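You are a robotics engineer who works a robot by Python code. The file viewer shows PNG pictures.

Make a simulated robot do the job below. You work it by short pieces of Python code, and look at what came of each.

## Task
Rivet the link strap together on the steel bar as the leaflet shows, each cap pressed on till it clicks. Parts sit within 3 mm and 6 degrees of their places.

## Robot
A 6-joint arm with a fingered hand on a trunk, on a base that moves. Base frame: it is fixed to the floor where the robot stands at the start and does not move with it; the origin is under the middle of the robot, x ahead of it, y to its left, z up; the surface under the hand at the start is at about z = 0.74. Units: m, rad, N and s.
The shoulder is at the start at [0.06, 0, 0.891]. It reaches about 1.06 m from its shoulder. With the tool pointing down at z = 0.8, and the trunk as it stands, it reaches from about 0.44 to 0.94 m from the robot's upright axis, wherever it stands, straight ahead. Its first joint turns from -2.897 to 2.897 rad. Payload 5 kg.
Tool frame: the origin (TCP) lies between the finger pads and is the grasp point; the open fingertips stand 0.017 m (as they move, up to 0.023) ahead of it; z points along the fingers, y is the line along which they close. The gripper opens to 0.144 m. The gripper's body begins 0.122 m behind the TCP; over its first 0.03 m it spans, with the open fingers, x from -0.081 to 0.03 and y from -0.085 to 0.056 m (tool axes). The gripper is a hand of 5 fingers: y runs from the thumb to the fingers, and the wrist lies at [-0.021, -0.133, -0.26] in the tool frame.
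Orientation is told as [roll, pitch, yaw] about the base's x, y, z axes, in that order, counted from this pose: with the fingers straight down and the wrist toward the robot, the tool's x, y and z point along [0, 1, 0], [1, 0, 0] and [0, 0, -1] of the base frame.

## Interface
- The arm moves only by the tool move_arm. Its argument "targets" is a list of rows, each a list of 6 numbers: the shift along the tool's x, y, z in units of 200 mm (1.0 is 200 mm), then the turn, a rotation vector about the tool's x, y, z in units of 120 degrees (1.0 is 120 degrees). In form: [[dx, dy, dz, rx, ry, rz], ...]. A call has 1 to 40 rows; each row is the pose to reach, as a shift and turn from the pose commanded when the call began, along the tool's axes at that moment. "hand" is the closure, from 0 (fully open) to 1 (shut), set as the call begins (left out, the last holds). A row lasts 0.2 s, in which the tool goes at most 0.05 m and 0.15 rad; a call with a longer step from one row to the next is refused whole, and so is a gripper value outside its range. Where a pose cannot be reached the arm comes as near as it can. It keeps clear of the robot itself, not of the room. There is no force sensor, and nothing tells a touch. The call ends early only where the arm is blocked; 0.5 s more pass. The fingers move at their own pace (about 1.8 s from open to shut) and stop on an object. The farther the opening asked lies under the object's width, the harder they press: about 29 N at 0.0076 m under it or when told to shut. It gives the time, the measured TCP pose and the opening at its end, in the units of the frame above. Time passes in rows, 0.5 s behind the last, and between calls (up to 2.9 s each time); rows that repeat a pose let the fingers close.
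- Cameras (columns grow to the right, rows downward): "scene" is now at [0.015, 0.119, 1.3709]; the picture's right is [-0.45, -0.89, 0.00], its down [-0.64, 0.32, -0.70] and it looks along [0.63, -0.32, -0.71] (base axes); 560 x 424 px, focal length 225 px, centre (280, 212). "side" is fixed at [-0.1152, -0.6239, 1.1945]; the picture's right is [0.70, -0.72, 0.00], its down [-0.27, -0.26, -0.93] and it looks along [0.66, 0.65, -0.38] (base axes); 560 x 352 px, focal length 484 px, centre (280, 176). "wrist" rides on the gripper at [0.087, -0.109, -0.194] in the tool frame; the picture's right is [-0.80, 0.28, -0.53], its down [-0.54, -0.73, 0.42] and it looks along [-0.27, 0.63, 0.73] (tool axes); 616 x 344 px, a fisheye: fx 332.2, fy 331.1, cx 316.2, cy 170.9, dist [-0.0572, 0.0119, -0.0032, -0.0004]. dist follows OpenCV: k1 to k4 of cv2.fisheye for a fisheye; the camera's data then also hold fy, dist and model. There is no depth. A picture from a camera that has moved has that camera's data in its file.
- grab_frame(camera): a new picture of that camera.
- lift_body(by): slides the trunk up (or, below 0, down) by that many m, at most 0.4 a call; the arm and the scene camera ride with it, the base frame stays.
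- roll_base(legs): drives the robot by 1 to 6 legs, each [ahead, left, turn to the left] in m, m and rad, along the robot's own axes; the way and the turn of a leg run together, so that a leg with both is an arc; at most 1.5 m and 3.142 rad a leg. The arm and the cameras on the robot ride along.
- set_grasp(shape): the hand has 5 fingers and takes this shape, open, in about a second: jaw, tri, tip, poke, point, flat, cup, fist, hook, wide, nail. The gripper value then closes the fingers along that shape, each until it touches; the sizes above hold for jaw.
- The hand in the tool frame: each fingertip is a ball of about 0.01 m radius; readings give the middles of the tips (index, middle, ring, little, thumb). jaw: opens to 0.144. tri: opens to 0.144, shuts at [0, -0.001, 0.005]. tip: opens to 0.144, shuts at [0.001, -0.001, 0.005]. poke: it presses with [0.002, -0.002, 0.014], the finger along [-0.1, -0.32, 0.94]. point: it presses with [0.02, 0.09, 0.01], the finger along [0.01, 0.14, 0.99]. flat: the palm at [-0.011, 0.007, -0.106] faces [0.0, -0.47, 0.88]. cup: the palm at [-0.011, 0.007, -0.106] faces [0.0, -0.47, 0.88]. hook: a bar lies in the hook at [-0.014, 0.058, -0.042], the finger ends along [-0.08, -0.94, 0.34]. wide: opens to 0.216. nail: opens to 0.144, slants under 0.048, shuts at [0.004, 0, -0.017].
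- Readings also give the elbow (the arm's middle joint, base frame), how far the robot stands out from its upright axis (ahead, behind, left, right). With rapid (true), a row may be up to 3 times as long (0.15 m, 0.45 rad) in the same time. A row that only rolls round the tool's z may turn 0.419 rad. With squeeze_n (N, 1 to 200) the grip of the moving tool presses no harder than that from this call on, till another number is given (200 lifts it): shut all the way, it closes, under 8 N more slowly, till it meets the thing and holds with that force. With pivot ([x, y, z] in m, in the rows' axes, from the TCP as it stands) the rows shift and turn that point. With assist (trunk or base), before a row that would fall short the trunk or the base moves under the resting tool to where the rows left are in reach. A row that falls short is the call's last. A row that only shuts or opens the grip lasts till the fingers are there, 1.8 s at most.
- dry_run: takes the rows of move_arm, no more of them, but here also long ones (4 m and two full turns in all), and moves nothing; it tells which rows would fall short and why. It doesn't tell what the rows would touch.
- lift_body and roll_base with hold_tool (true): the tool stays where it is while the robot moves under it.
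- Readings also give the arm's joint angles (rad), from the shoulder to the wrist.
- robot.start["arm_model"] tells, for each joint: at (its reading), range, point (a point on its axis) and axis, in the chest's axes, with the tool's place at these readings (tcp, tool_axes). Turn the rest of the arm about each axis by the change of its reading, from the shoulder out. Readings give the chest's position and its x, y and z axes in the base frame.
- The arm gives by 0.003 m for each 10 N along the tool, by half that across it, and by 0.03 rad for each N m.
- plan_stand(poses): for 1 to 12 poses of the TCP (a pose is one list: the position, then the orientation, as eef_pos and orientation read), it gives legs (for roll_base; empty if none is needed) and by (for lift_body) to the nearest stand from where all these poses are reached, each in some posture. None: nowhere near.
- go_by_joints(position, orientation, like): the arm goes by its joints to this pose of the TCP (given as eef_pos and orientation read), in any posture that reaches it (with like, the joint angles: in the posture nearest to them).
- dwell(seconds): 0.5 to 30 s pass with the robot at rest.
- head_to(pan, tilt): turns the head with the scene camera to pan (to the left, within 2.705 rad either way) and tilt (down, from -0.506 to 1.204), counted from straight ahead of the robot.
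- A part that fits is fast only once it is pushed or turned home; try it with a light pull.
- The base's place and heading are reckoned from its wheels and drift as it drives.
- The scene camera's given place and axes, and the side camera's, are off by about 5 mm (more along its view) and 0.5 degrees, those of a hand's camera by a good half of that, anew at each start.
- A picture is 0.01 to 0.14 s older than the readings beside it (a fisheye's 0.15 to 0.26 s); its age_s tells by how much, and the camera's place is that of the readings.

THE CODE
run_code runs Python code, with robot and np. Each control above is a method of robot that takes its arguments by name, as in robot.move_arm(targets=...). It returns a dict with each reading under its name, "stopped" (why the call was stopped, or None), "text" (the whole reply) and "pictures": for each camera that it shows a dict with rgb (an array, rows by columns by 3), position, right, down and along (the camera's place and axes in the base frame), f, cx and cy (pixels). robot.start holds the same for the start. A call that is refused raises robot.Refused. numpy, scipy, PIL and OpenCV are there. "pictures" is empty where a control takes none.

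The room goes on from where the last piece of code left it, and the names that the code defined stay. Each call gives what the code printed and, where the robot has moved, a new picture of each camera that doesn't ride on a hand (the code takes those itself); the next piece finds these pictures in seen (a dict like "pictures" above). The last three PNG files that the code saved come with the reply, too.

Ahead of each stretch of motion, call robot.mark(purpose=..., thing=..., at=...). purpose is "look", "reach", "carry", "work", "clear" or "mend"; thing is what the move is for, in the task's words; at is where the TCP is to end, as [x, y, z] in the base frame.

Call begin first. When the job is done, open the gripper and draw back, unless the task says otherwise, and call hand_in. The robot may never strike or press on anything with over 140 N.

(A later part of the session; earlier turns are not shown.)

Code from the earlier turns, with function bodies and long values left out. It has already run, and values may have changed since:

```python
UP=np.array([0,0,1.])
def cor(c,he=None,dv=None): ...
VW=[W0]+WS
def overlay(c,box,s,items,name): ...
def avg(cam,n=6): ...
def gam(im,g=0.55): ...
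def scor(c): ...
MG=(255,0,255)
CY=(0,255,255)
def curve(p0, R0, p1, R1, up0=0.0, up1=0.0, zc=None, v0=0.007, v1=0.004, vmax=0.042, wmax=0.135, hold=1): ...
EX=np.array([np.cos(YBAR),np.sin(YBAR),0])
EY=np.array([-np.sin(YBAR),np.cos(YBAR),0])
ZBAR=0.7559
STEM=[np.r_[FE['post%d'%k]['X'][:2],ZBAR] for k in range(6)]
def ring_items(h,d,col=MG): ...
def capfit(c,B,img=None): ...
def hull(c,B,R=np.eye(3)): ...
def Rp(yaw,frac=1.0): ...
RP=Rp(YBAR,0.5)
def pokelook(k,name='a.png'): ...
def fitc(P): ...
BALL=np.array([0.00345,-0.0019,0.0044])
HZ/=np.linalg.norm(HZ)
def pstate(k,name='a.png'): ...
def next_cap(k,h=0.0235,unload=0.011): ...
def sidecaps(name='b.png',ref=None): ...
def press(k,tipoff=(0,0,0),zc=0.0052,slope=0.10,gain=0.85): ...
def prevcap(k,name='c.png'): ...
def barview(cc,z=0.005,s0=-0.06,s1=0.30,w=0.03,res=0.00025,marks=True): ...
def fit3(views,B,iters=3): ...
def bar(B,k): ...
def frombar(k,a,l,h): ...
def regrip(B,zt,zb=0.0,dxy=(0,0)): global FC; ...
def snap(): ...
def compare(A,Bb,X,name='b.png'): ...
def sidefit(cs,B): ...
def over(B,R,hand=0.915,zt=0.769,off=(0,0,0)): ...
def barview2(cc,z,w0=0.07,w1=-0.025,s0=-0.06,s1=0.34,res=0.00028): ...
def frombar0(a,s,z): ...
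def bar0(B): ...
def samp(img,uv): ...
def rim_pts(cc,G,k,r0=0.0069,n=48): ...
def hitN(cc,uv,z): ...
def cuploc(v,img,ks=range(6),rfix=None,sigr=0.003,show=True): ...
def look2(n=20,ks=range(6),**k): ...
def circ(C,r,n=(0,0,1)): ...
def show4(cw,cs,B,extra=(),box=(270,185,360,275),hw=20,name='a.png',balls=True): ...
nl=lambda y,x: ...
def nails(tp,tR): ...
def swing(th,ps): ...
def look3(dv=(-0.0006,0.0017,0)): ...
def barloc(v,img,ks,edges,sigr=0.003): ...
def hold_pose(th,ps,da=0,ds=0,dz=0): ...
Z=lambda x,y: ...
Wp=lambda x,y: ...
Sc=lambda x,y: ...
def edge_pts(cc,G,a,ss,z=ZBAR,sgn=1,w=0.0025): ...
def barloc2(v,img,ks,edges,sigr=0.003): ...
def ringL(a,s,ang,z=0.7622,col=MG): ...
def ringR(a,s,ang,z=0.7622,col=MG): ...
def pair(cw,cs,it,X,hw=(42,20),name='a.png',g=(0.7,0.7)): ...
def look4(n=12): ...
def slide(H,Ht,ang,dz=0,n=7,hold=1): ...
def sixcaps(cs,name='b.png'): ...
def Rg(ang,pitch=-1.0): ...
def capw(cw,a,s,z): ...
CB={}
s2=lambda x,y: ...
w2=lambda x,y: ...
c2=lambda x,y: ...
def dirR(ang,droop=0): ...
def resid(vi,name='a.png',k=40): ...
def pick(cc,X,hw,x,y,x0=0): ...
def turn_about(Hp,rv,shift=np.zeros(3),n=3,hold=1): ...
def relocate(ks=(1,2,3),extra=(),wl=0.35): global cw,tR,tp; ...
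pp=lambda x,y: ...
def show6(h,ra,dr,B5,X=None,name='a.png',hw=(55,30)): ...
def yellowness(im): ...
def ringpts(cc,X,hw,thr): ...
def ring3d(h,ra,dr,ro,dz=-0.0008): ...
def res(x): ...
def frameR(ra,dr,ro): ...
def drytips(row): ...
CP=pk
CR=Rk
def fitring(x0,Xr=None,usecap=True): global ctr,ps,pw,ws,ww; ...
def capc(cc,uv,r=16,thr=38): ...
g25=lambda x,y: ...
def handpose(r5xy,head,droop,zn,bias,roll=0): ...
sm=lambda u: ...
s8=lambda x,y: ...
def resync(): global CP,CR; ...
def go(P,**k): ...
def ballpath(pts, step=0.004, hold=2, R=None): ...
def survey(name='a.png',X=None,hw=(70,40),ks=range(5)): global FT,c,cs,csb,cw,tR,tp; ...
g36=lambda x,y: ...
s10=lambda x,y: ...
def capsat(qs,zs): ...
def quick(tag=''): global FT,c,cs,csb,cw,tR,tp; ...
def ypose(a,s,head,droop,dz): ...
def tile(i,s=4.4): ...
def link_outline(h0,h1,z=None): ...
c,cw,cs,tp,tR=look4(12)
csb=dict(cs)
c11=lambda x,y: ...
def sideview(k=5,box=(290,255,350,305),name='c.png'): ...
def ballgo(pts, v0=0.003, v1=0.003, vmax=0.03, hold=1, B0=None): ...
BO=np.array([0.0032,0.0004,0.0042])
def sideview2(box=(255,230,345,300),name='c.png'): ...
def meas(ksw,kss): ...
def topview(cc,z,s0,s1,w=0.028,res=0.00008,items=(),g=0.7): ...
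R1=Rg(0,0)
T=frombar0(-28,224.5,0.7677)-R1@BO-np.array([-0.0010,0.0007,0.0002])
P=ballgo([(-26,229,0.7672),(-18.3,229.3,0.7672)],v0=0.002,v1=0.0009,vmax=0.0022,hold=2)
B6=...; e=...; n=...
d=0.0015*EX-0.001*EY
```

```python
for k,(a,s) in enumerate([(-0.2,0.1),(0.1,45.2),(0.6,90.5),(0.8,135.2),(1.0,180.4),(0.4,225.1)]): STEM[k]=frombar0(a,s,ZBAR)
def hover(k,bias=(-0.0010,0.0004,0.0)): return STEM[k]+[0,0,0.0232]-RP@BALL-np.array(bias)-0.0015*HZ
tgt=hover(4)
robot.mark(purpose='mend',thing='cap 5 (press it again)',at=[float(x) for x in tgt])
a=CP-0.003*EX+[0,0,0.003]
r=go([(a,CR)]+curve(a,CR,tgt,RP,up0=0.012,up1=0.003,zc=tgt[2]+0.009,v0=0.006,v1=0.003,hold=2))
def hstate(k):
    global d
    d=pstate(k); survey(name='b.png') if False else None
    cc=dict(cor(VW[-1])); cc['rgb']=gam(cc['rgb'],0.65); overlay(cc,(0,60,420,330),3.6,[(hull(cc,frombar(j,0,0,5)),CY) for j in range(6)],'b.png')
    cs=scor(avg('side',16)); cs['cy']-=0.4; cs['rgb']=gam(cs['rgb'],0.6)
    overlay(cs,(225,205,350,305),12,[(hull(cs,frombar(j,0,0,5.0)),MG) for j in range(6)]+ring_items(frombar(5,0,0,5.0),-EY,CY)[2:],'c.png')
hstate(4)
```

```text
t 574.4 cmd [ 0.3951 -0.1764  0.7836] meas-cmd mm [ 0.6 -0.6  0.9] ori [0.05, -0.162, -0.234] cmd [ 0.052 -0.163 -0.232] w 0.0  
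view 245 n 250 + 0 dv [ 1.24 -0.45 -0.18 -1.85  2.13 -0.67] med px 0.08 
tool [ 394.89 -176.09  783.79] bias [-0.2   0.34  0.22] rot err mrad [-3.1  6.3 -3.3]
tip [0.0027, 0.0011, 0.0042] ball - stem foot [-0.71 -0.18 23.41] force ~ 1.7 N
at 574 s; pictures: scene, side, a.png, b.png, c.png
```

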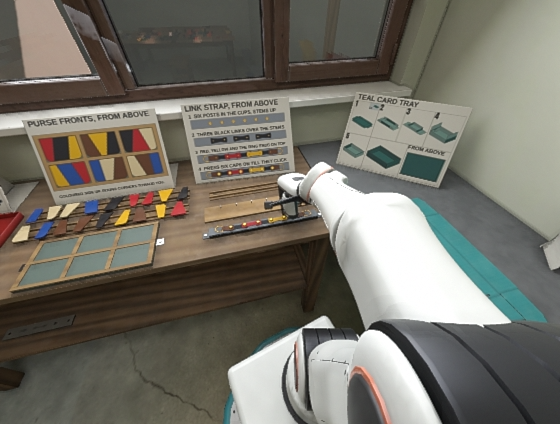

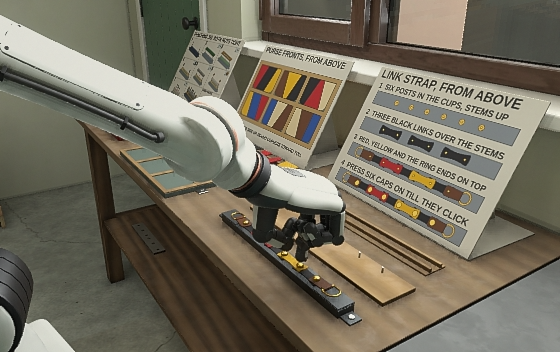

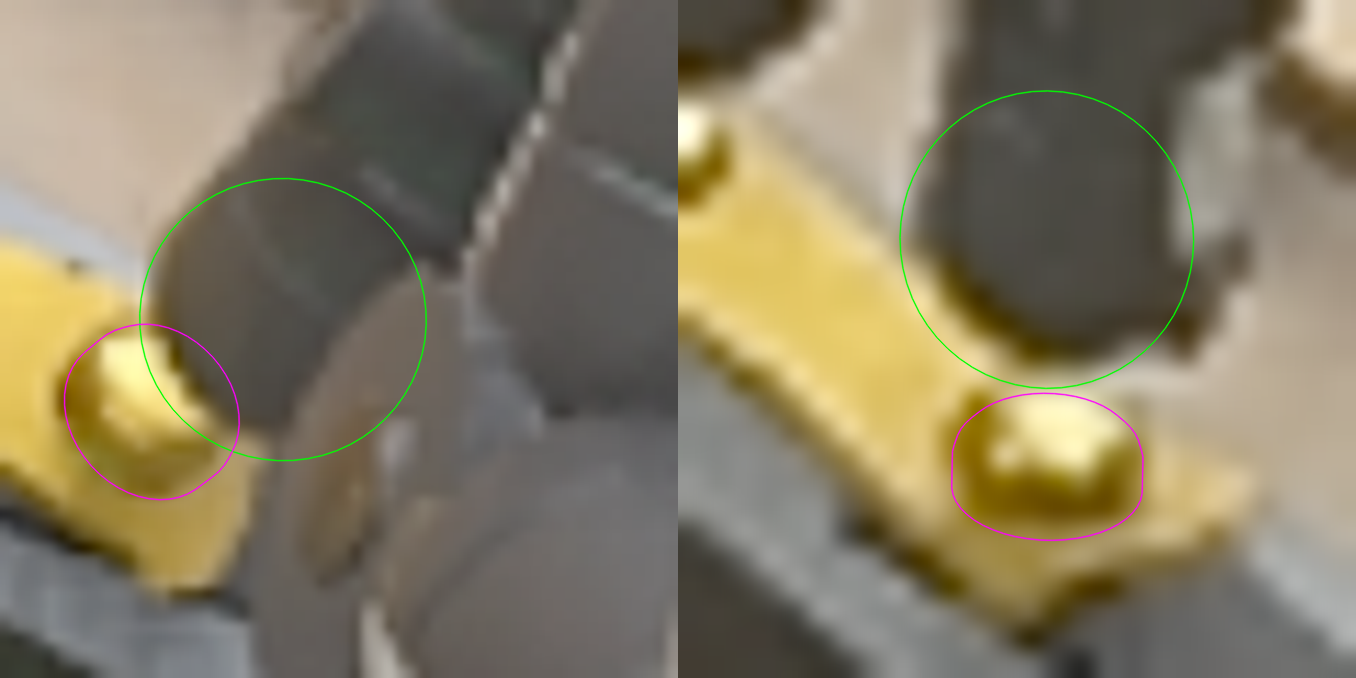

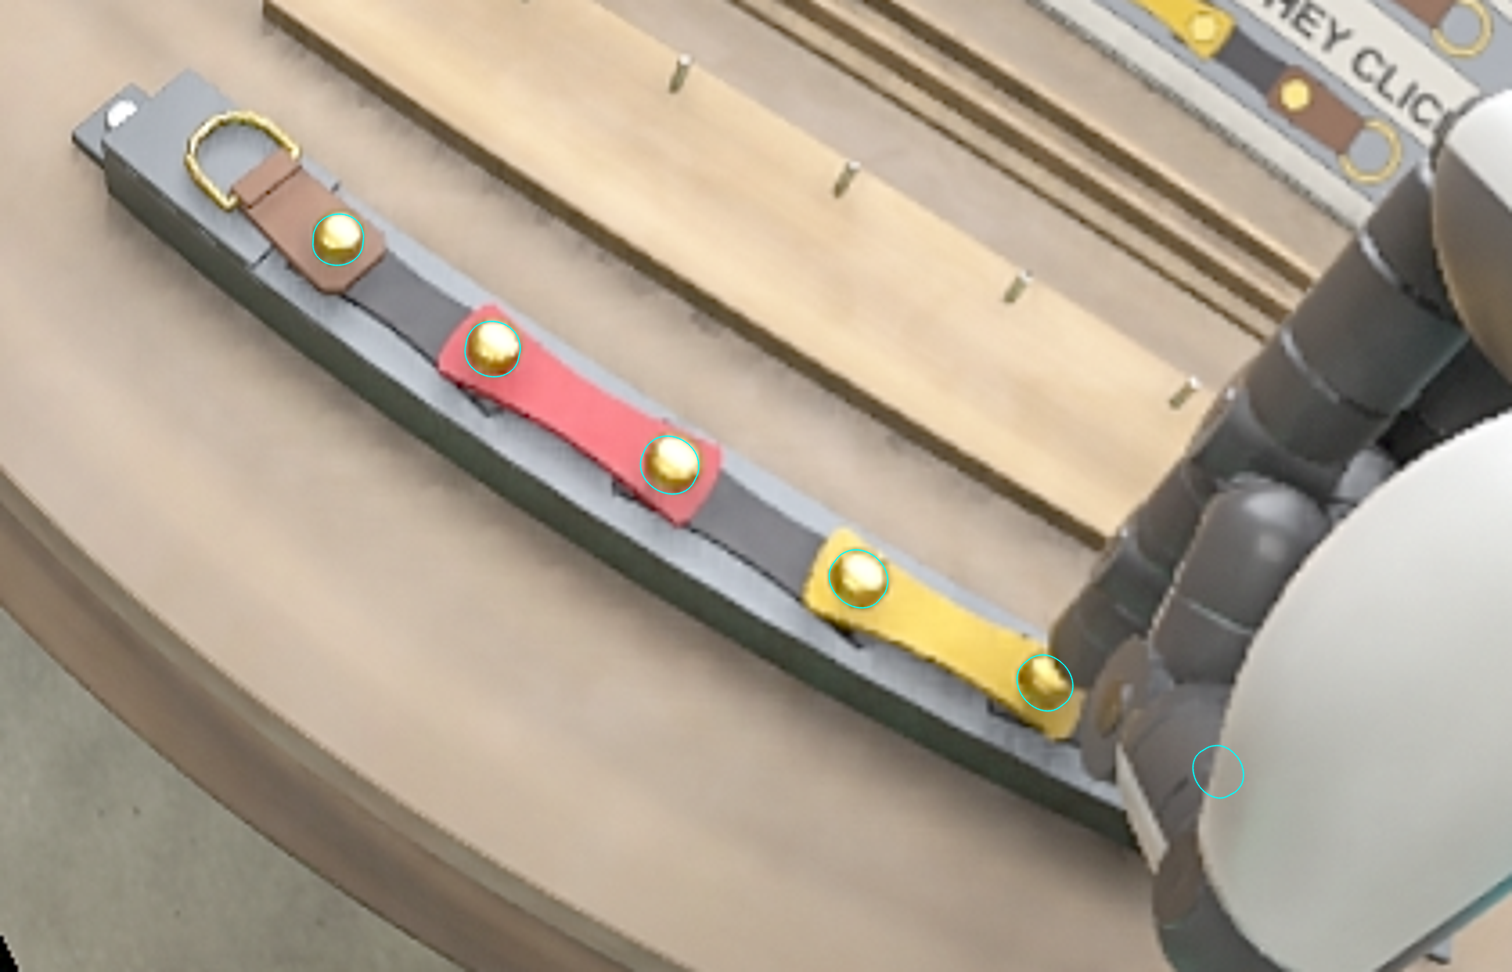

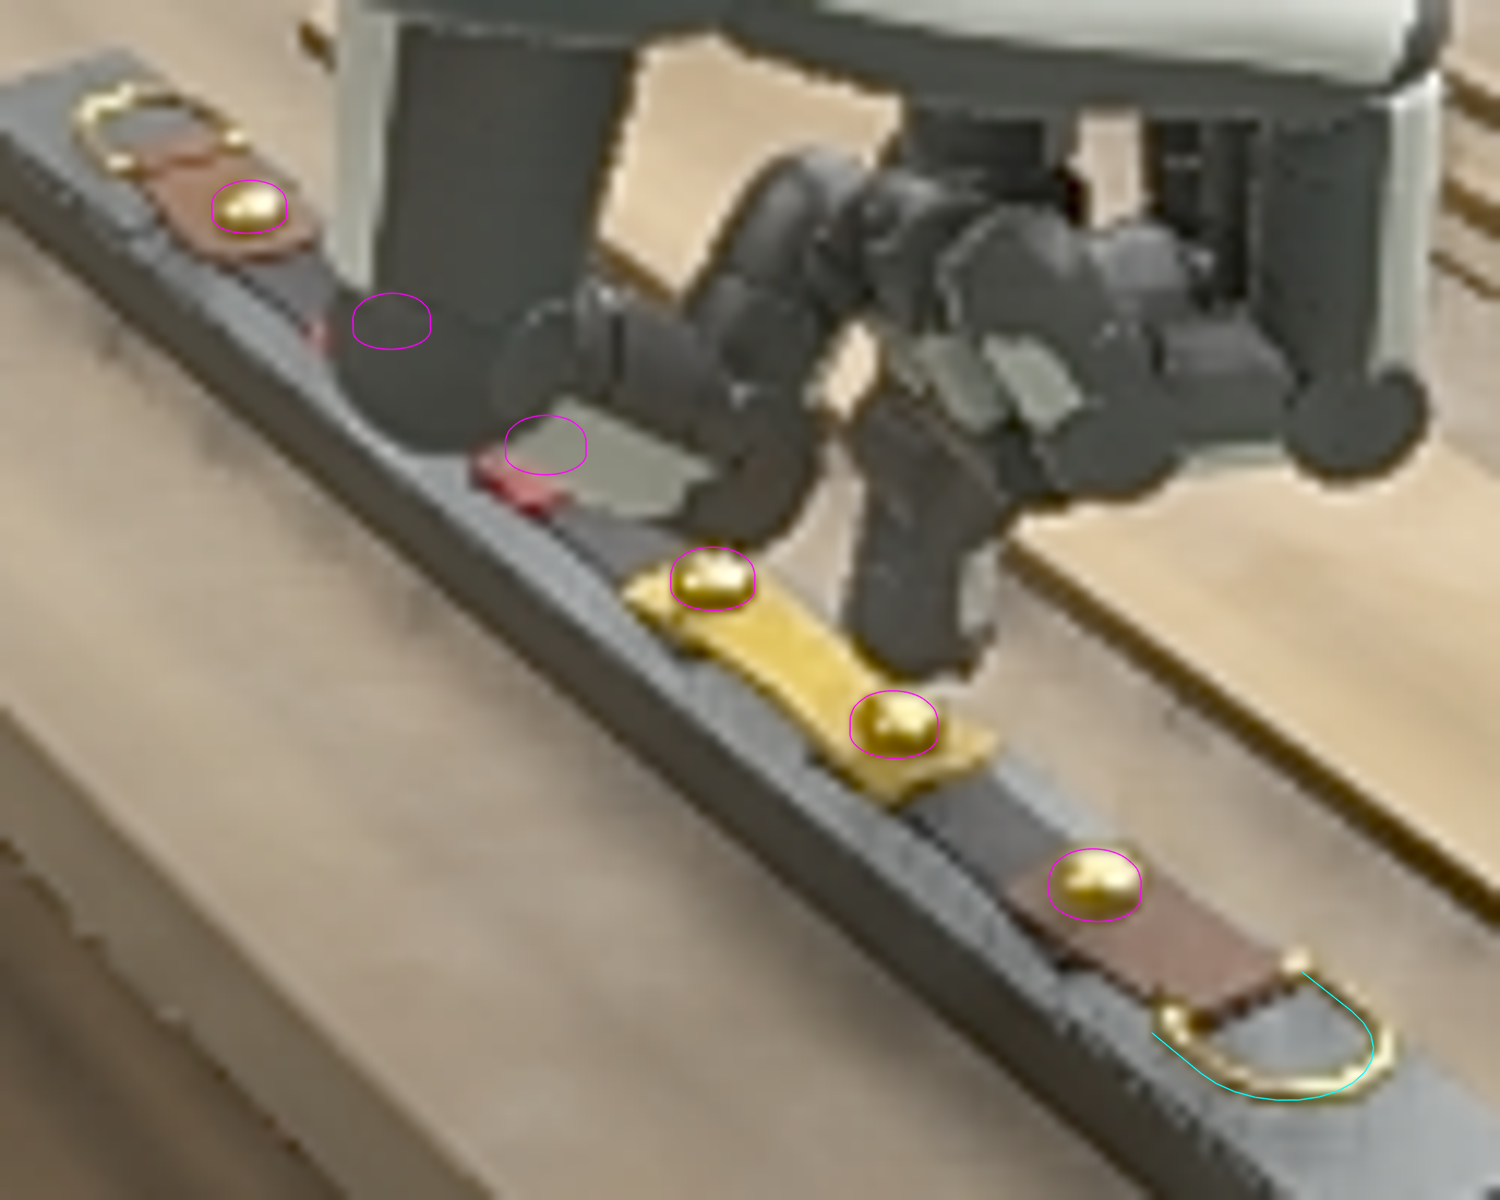

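```python
PY=np.cross(UP,HZ)
def at(k,x,y,z): return STEM[k]+HZ*x*1e-3+PY*y*1e-3+[0,0,z*1e-3]-RP@BALL
def repress(k,xc,yc,zb=7.5,xb=0.6,xu=-1.2,nxt=None):
    robot.mark(purpose='work',thing=f'cap {k+1}',at=[float(x) for x in at(k,0,0,16)])
    c0=at(k,xc,yc,19.3); b=at(k,xb,yc+0.5,zb); u=at(k,xu,yc,19.0)
    P=[(c0+[0,0,0.002],RP),(c0,RP)]+[(c0+(b-c0)*f,RP) for f in (0.2,0.45,0.75,1,1,1)]+[(b+(u-b)*f,RP) for f in (0.2,0.45,0.65,0.83,1)]
    a=u+[0,0,0.002]; P+=[(a,RP)]
    if nxt is not None:
        t=hover(nxt); P+=curve(a,RP,t,RP,up0=0.005,up1=0.002,zc=t[2]+0.006,v0=0.004,v1=0.004,hold=2)
    else: P+=[(a+[0,0,0.004],RP)]*2
    return go(P)
r=repress(4,-1.8,0.0,nxt=3)
hstate(3)
```

```text
t 578.9 cmd [ 0.4051 -0.1324  0.7836] meas-cmd mm [0.5 0.2 1.8] ori [0.05, -0.161, -0.234] cmd [ 0.052 -0.163 -0.232] w 0.0  
view 246 n 289 + 0 dv [-0.66  0.27 -0.64 -2.13 -0.87  0.1 ] med px 0.09 
tool [ 404.72 -131.23  784.86] bias [-0.37  1.13  1.29] rot err mrad [-2.8  6.6 -3.4]
tip [0.0029, 0.0017, 0.0039] ball - stem foot [-0.88  0.6  24.48] force ~ 5.3 N
at 579 s; pictures: scene, side, a.png, b.png, c.png
```

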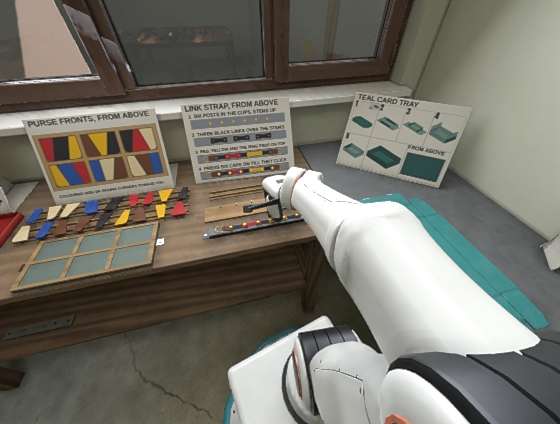

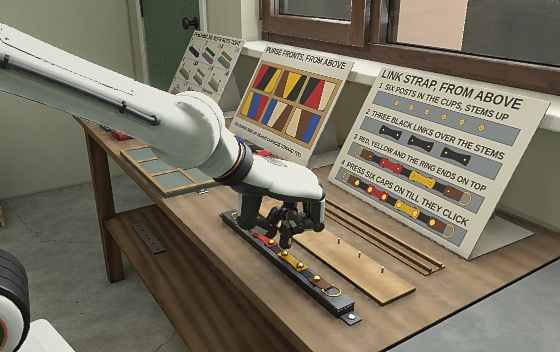

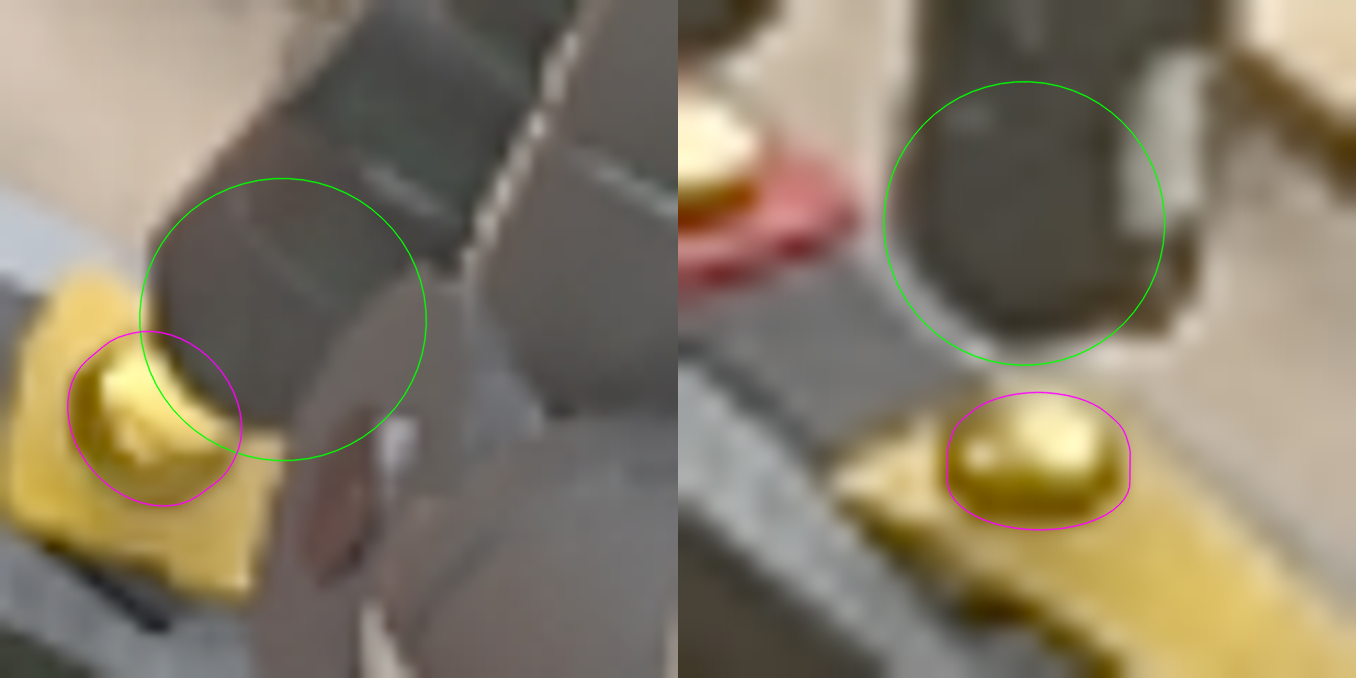

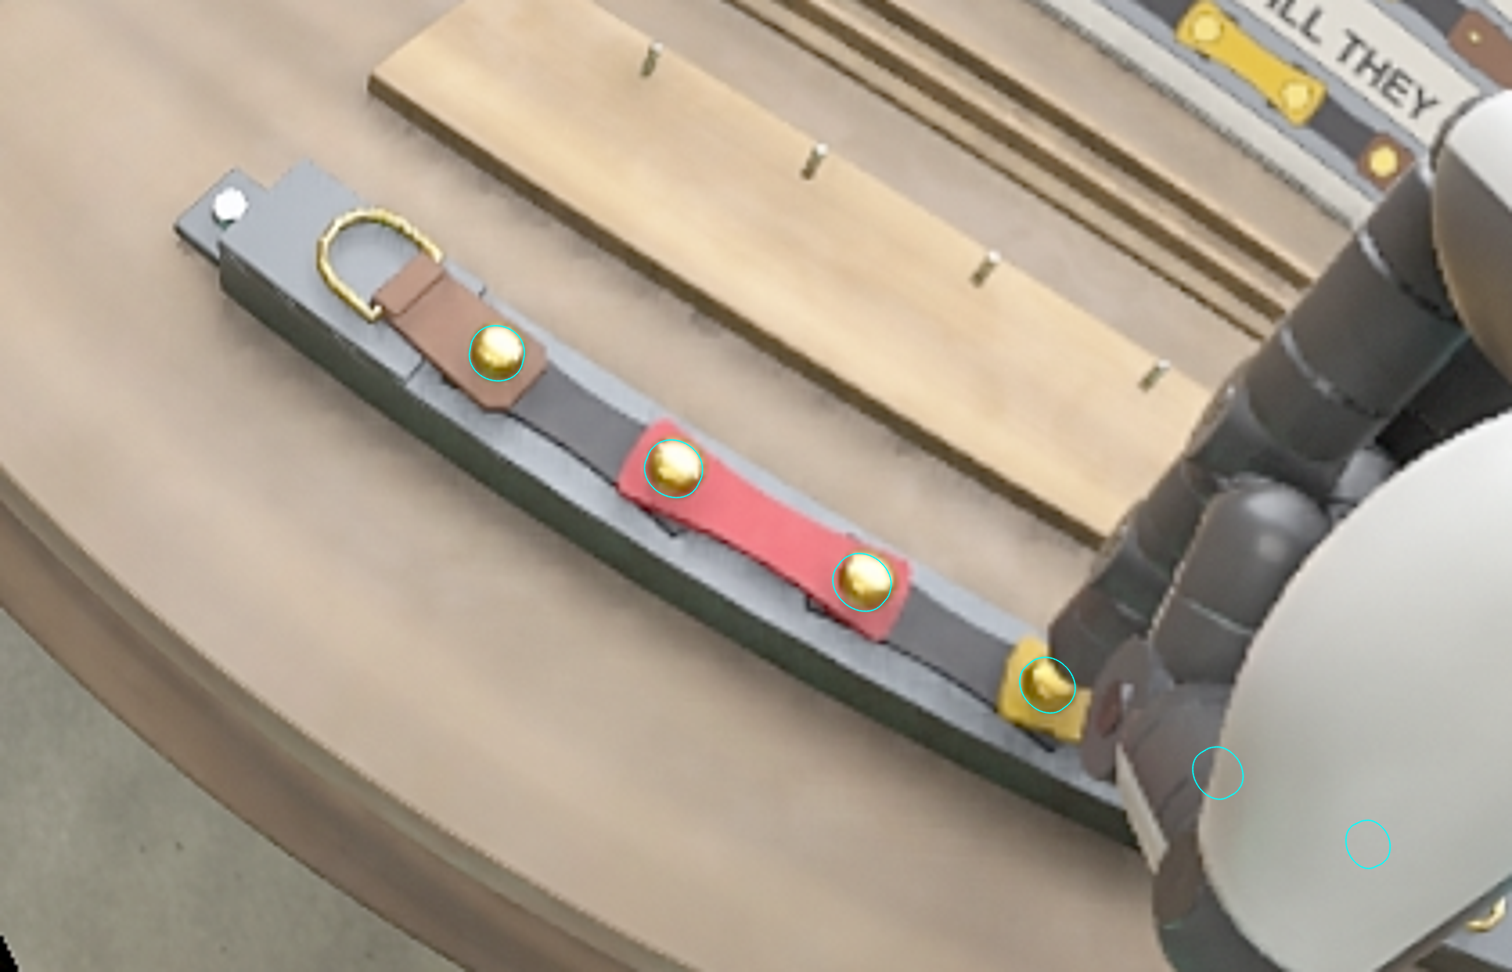

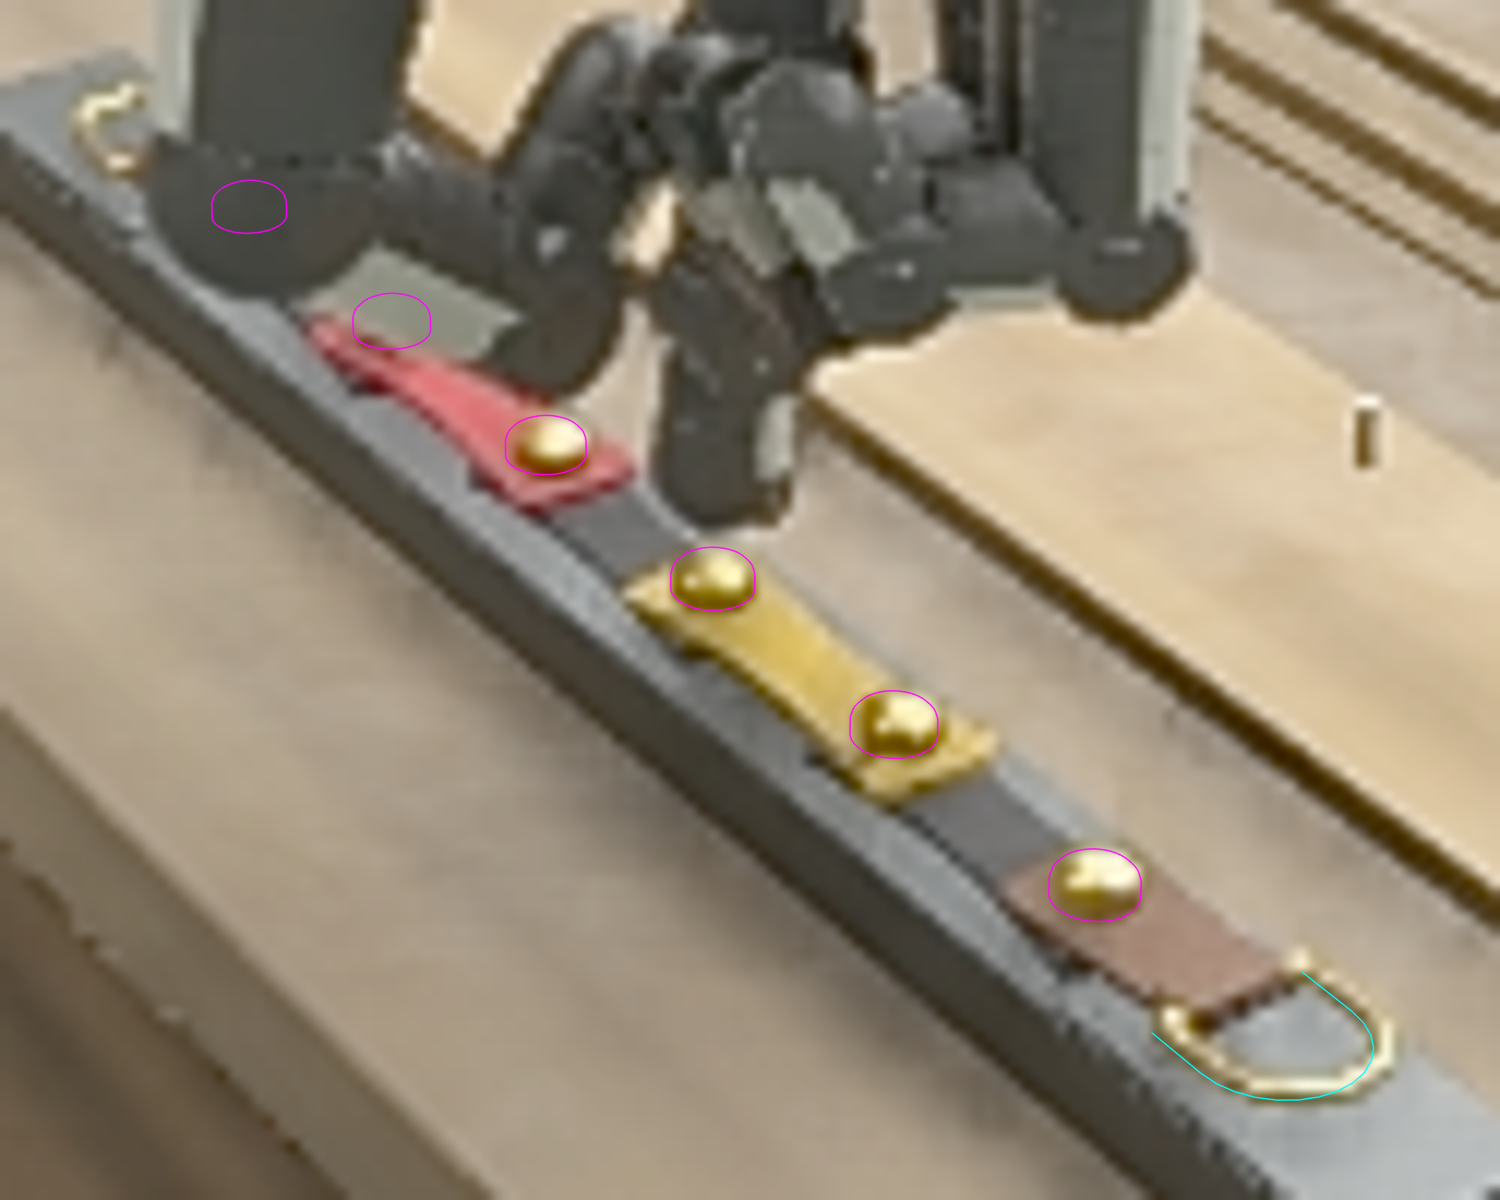

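```python
r=repress(3,-1.8,-0.4,nxt=2)
hstate(2)
```

```text
t 583.4 cmd [ 0.415  -0.0888  0.7836] meas-cmd mm [ 1.  -1.3  0.4] ori [0.05, -0.162, -0.234] cmd [ 0.052 -0.163 -0.232] w 0.0  
view 247 n 322 + 0 dv [ 0.74 -0.97  0.34 -1.67  0.41 -0.97] med px 0.08 
tool [415.33 -89.55 783.45] bias [ 0.35 -0.79 -0.11] rot err mrad [-2.6  5.4 -3.4]
tip [0.0024, 0.0005, 0.0045] ball - stem foot [-0.16 -1.31 23.08] force ~ 0.6 N
at 583 s; pictures: scene, side, a.png, b.png, c.png
```

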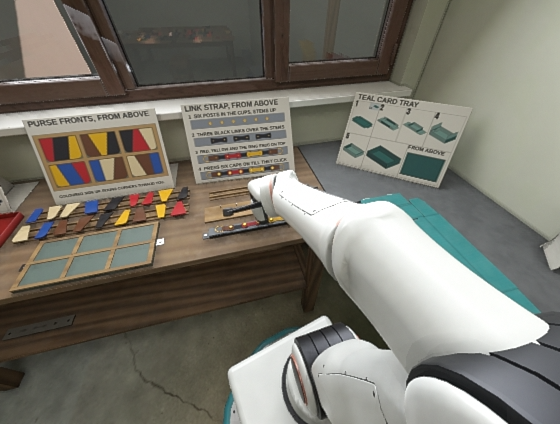

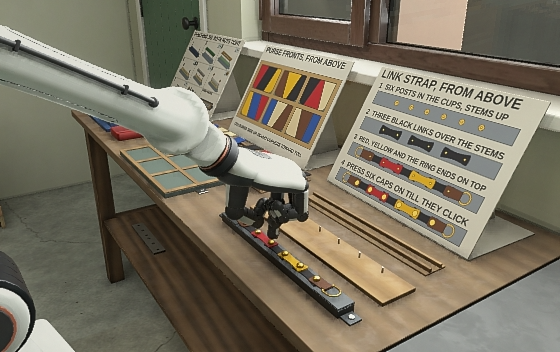

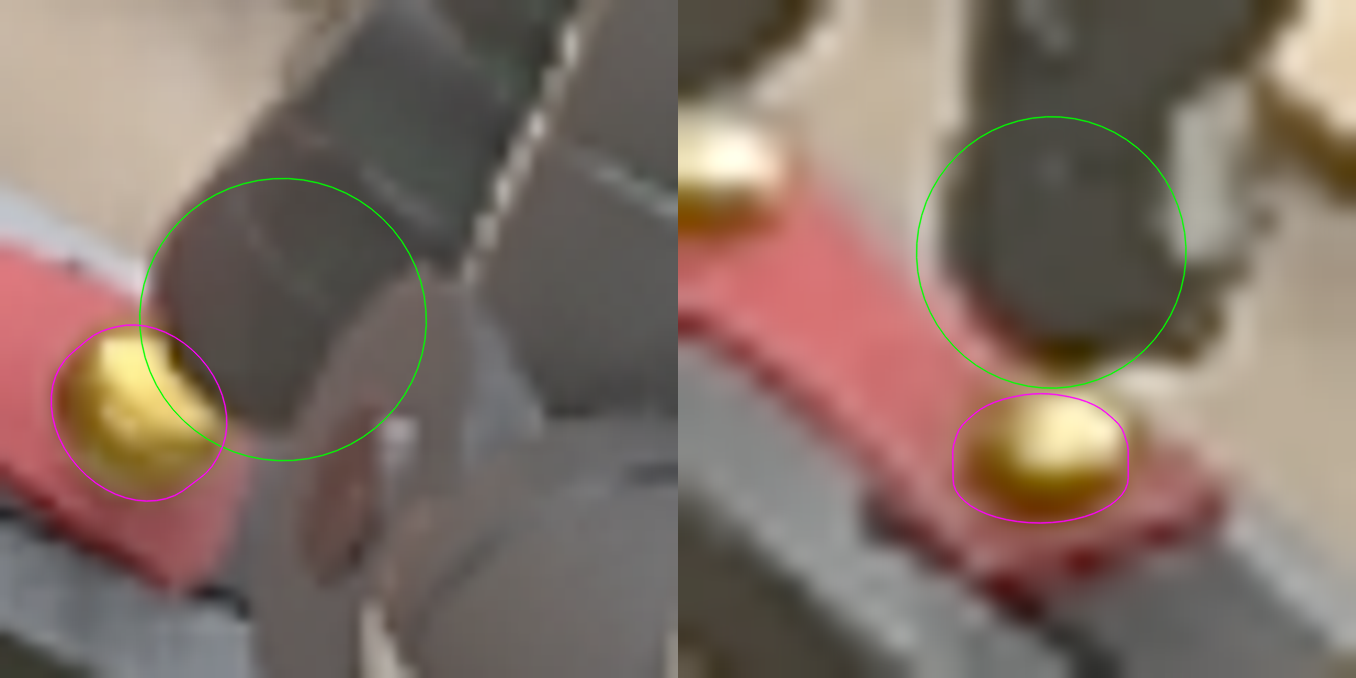

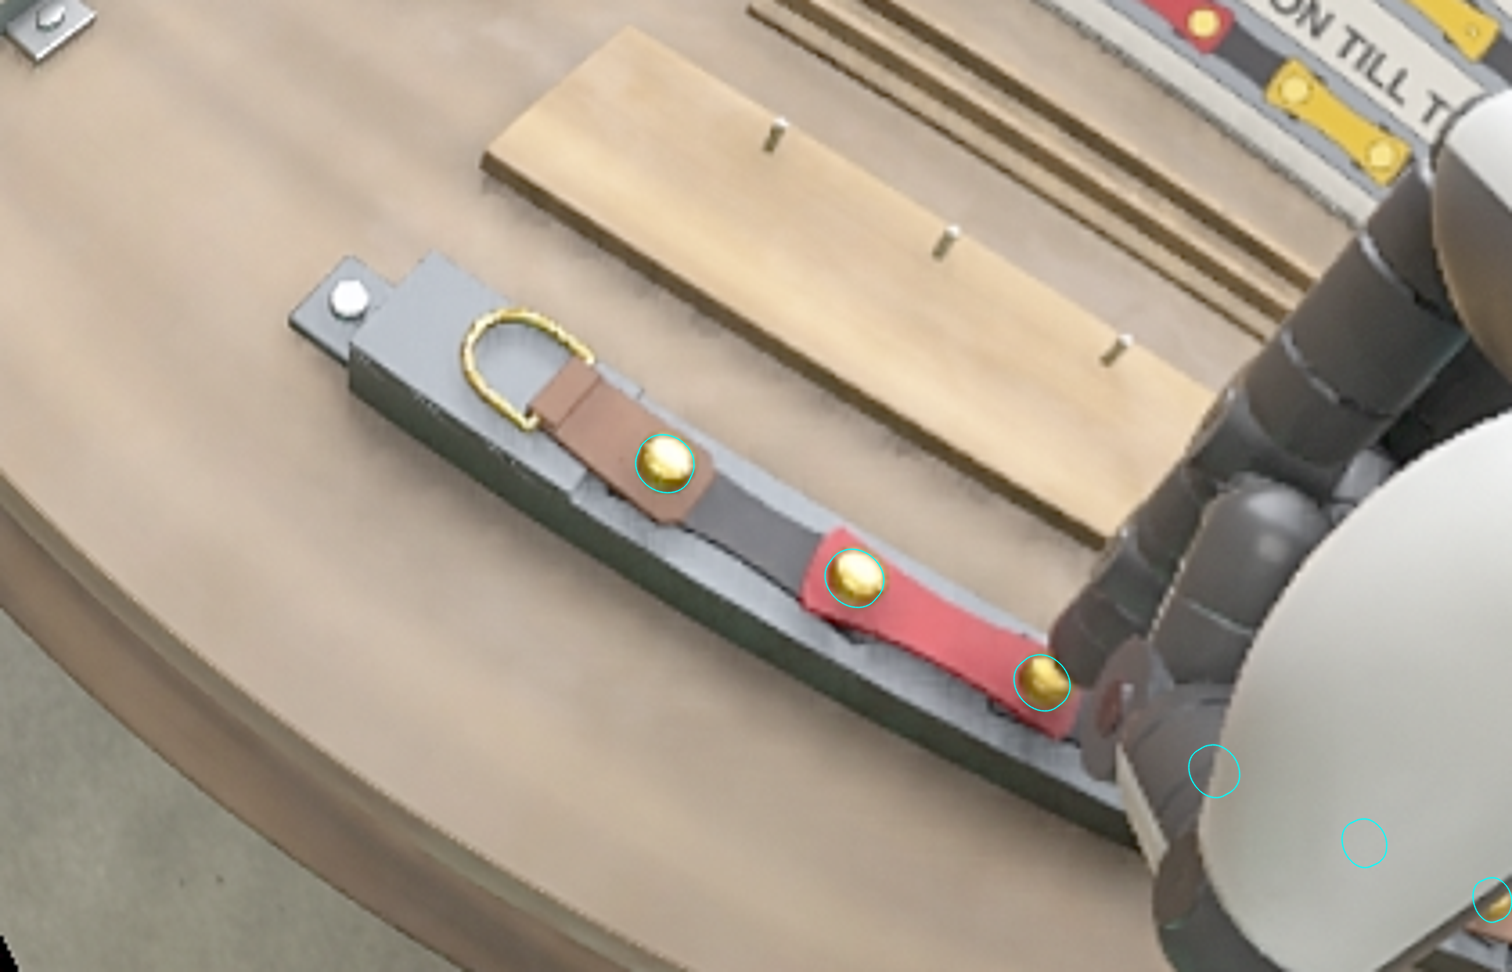

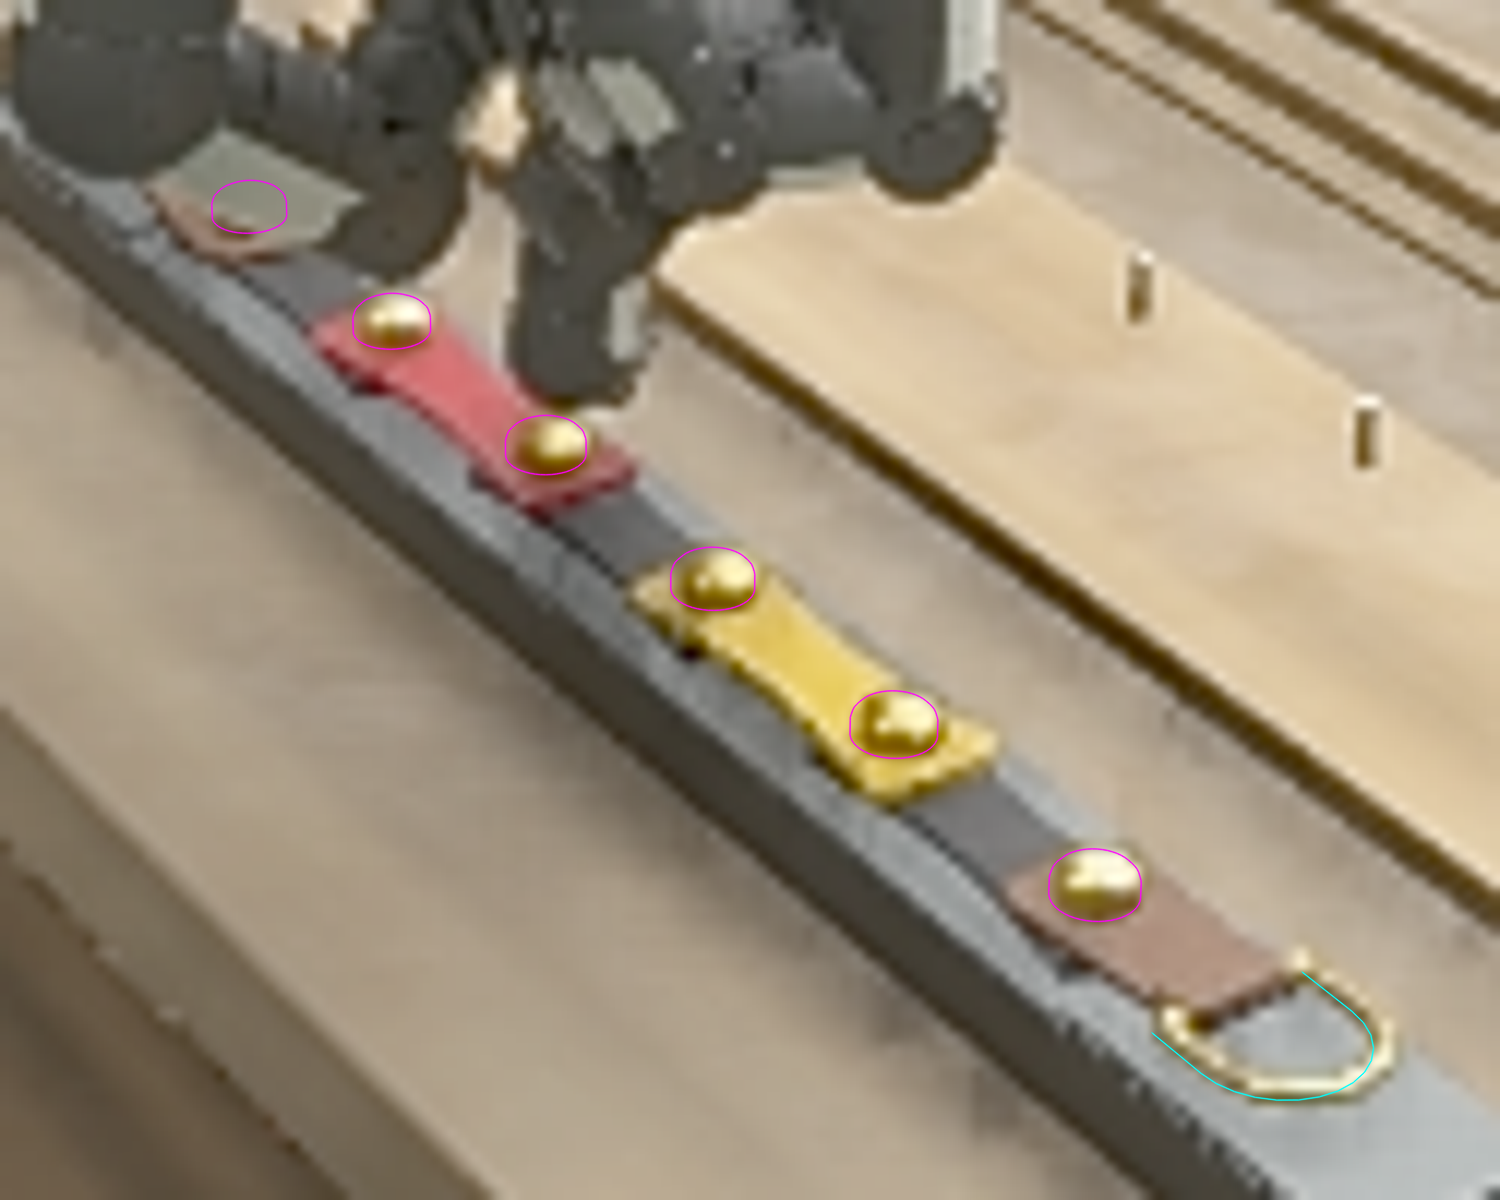

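```python
r=repress(2,-2.2,0.5,xb=0.2,xu=-1.7,nxt=1)
hstate(1)
```

```text
t 587.9 cmd [ 0.4247 -0.0445  0.7836] meas-cmd mm [-0.1  0.7  0.2] ori [0.05, -0.161, -0.234] cmd [ 0.052 -0.163 -0.232] w 0.0  
view 248 n 354 + 0 dv [ 0.1   0.46 -0.24 -1.86  0.69  0.56] med px 0.07 
tool [424.96 -44.15 784.08] bias [0.25 0.37 0.51] rot err mrad [-3.3  5.9 -2.7]
tip [0.0035, -0.0007, 0.0036] ball - stem foot [-0.26 -0.16 23.7 ] force ~ 2.7 N
at 588 s; pictures: scene, side, a.png, b.png, c.png
```

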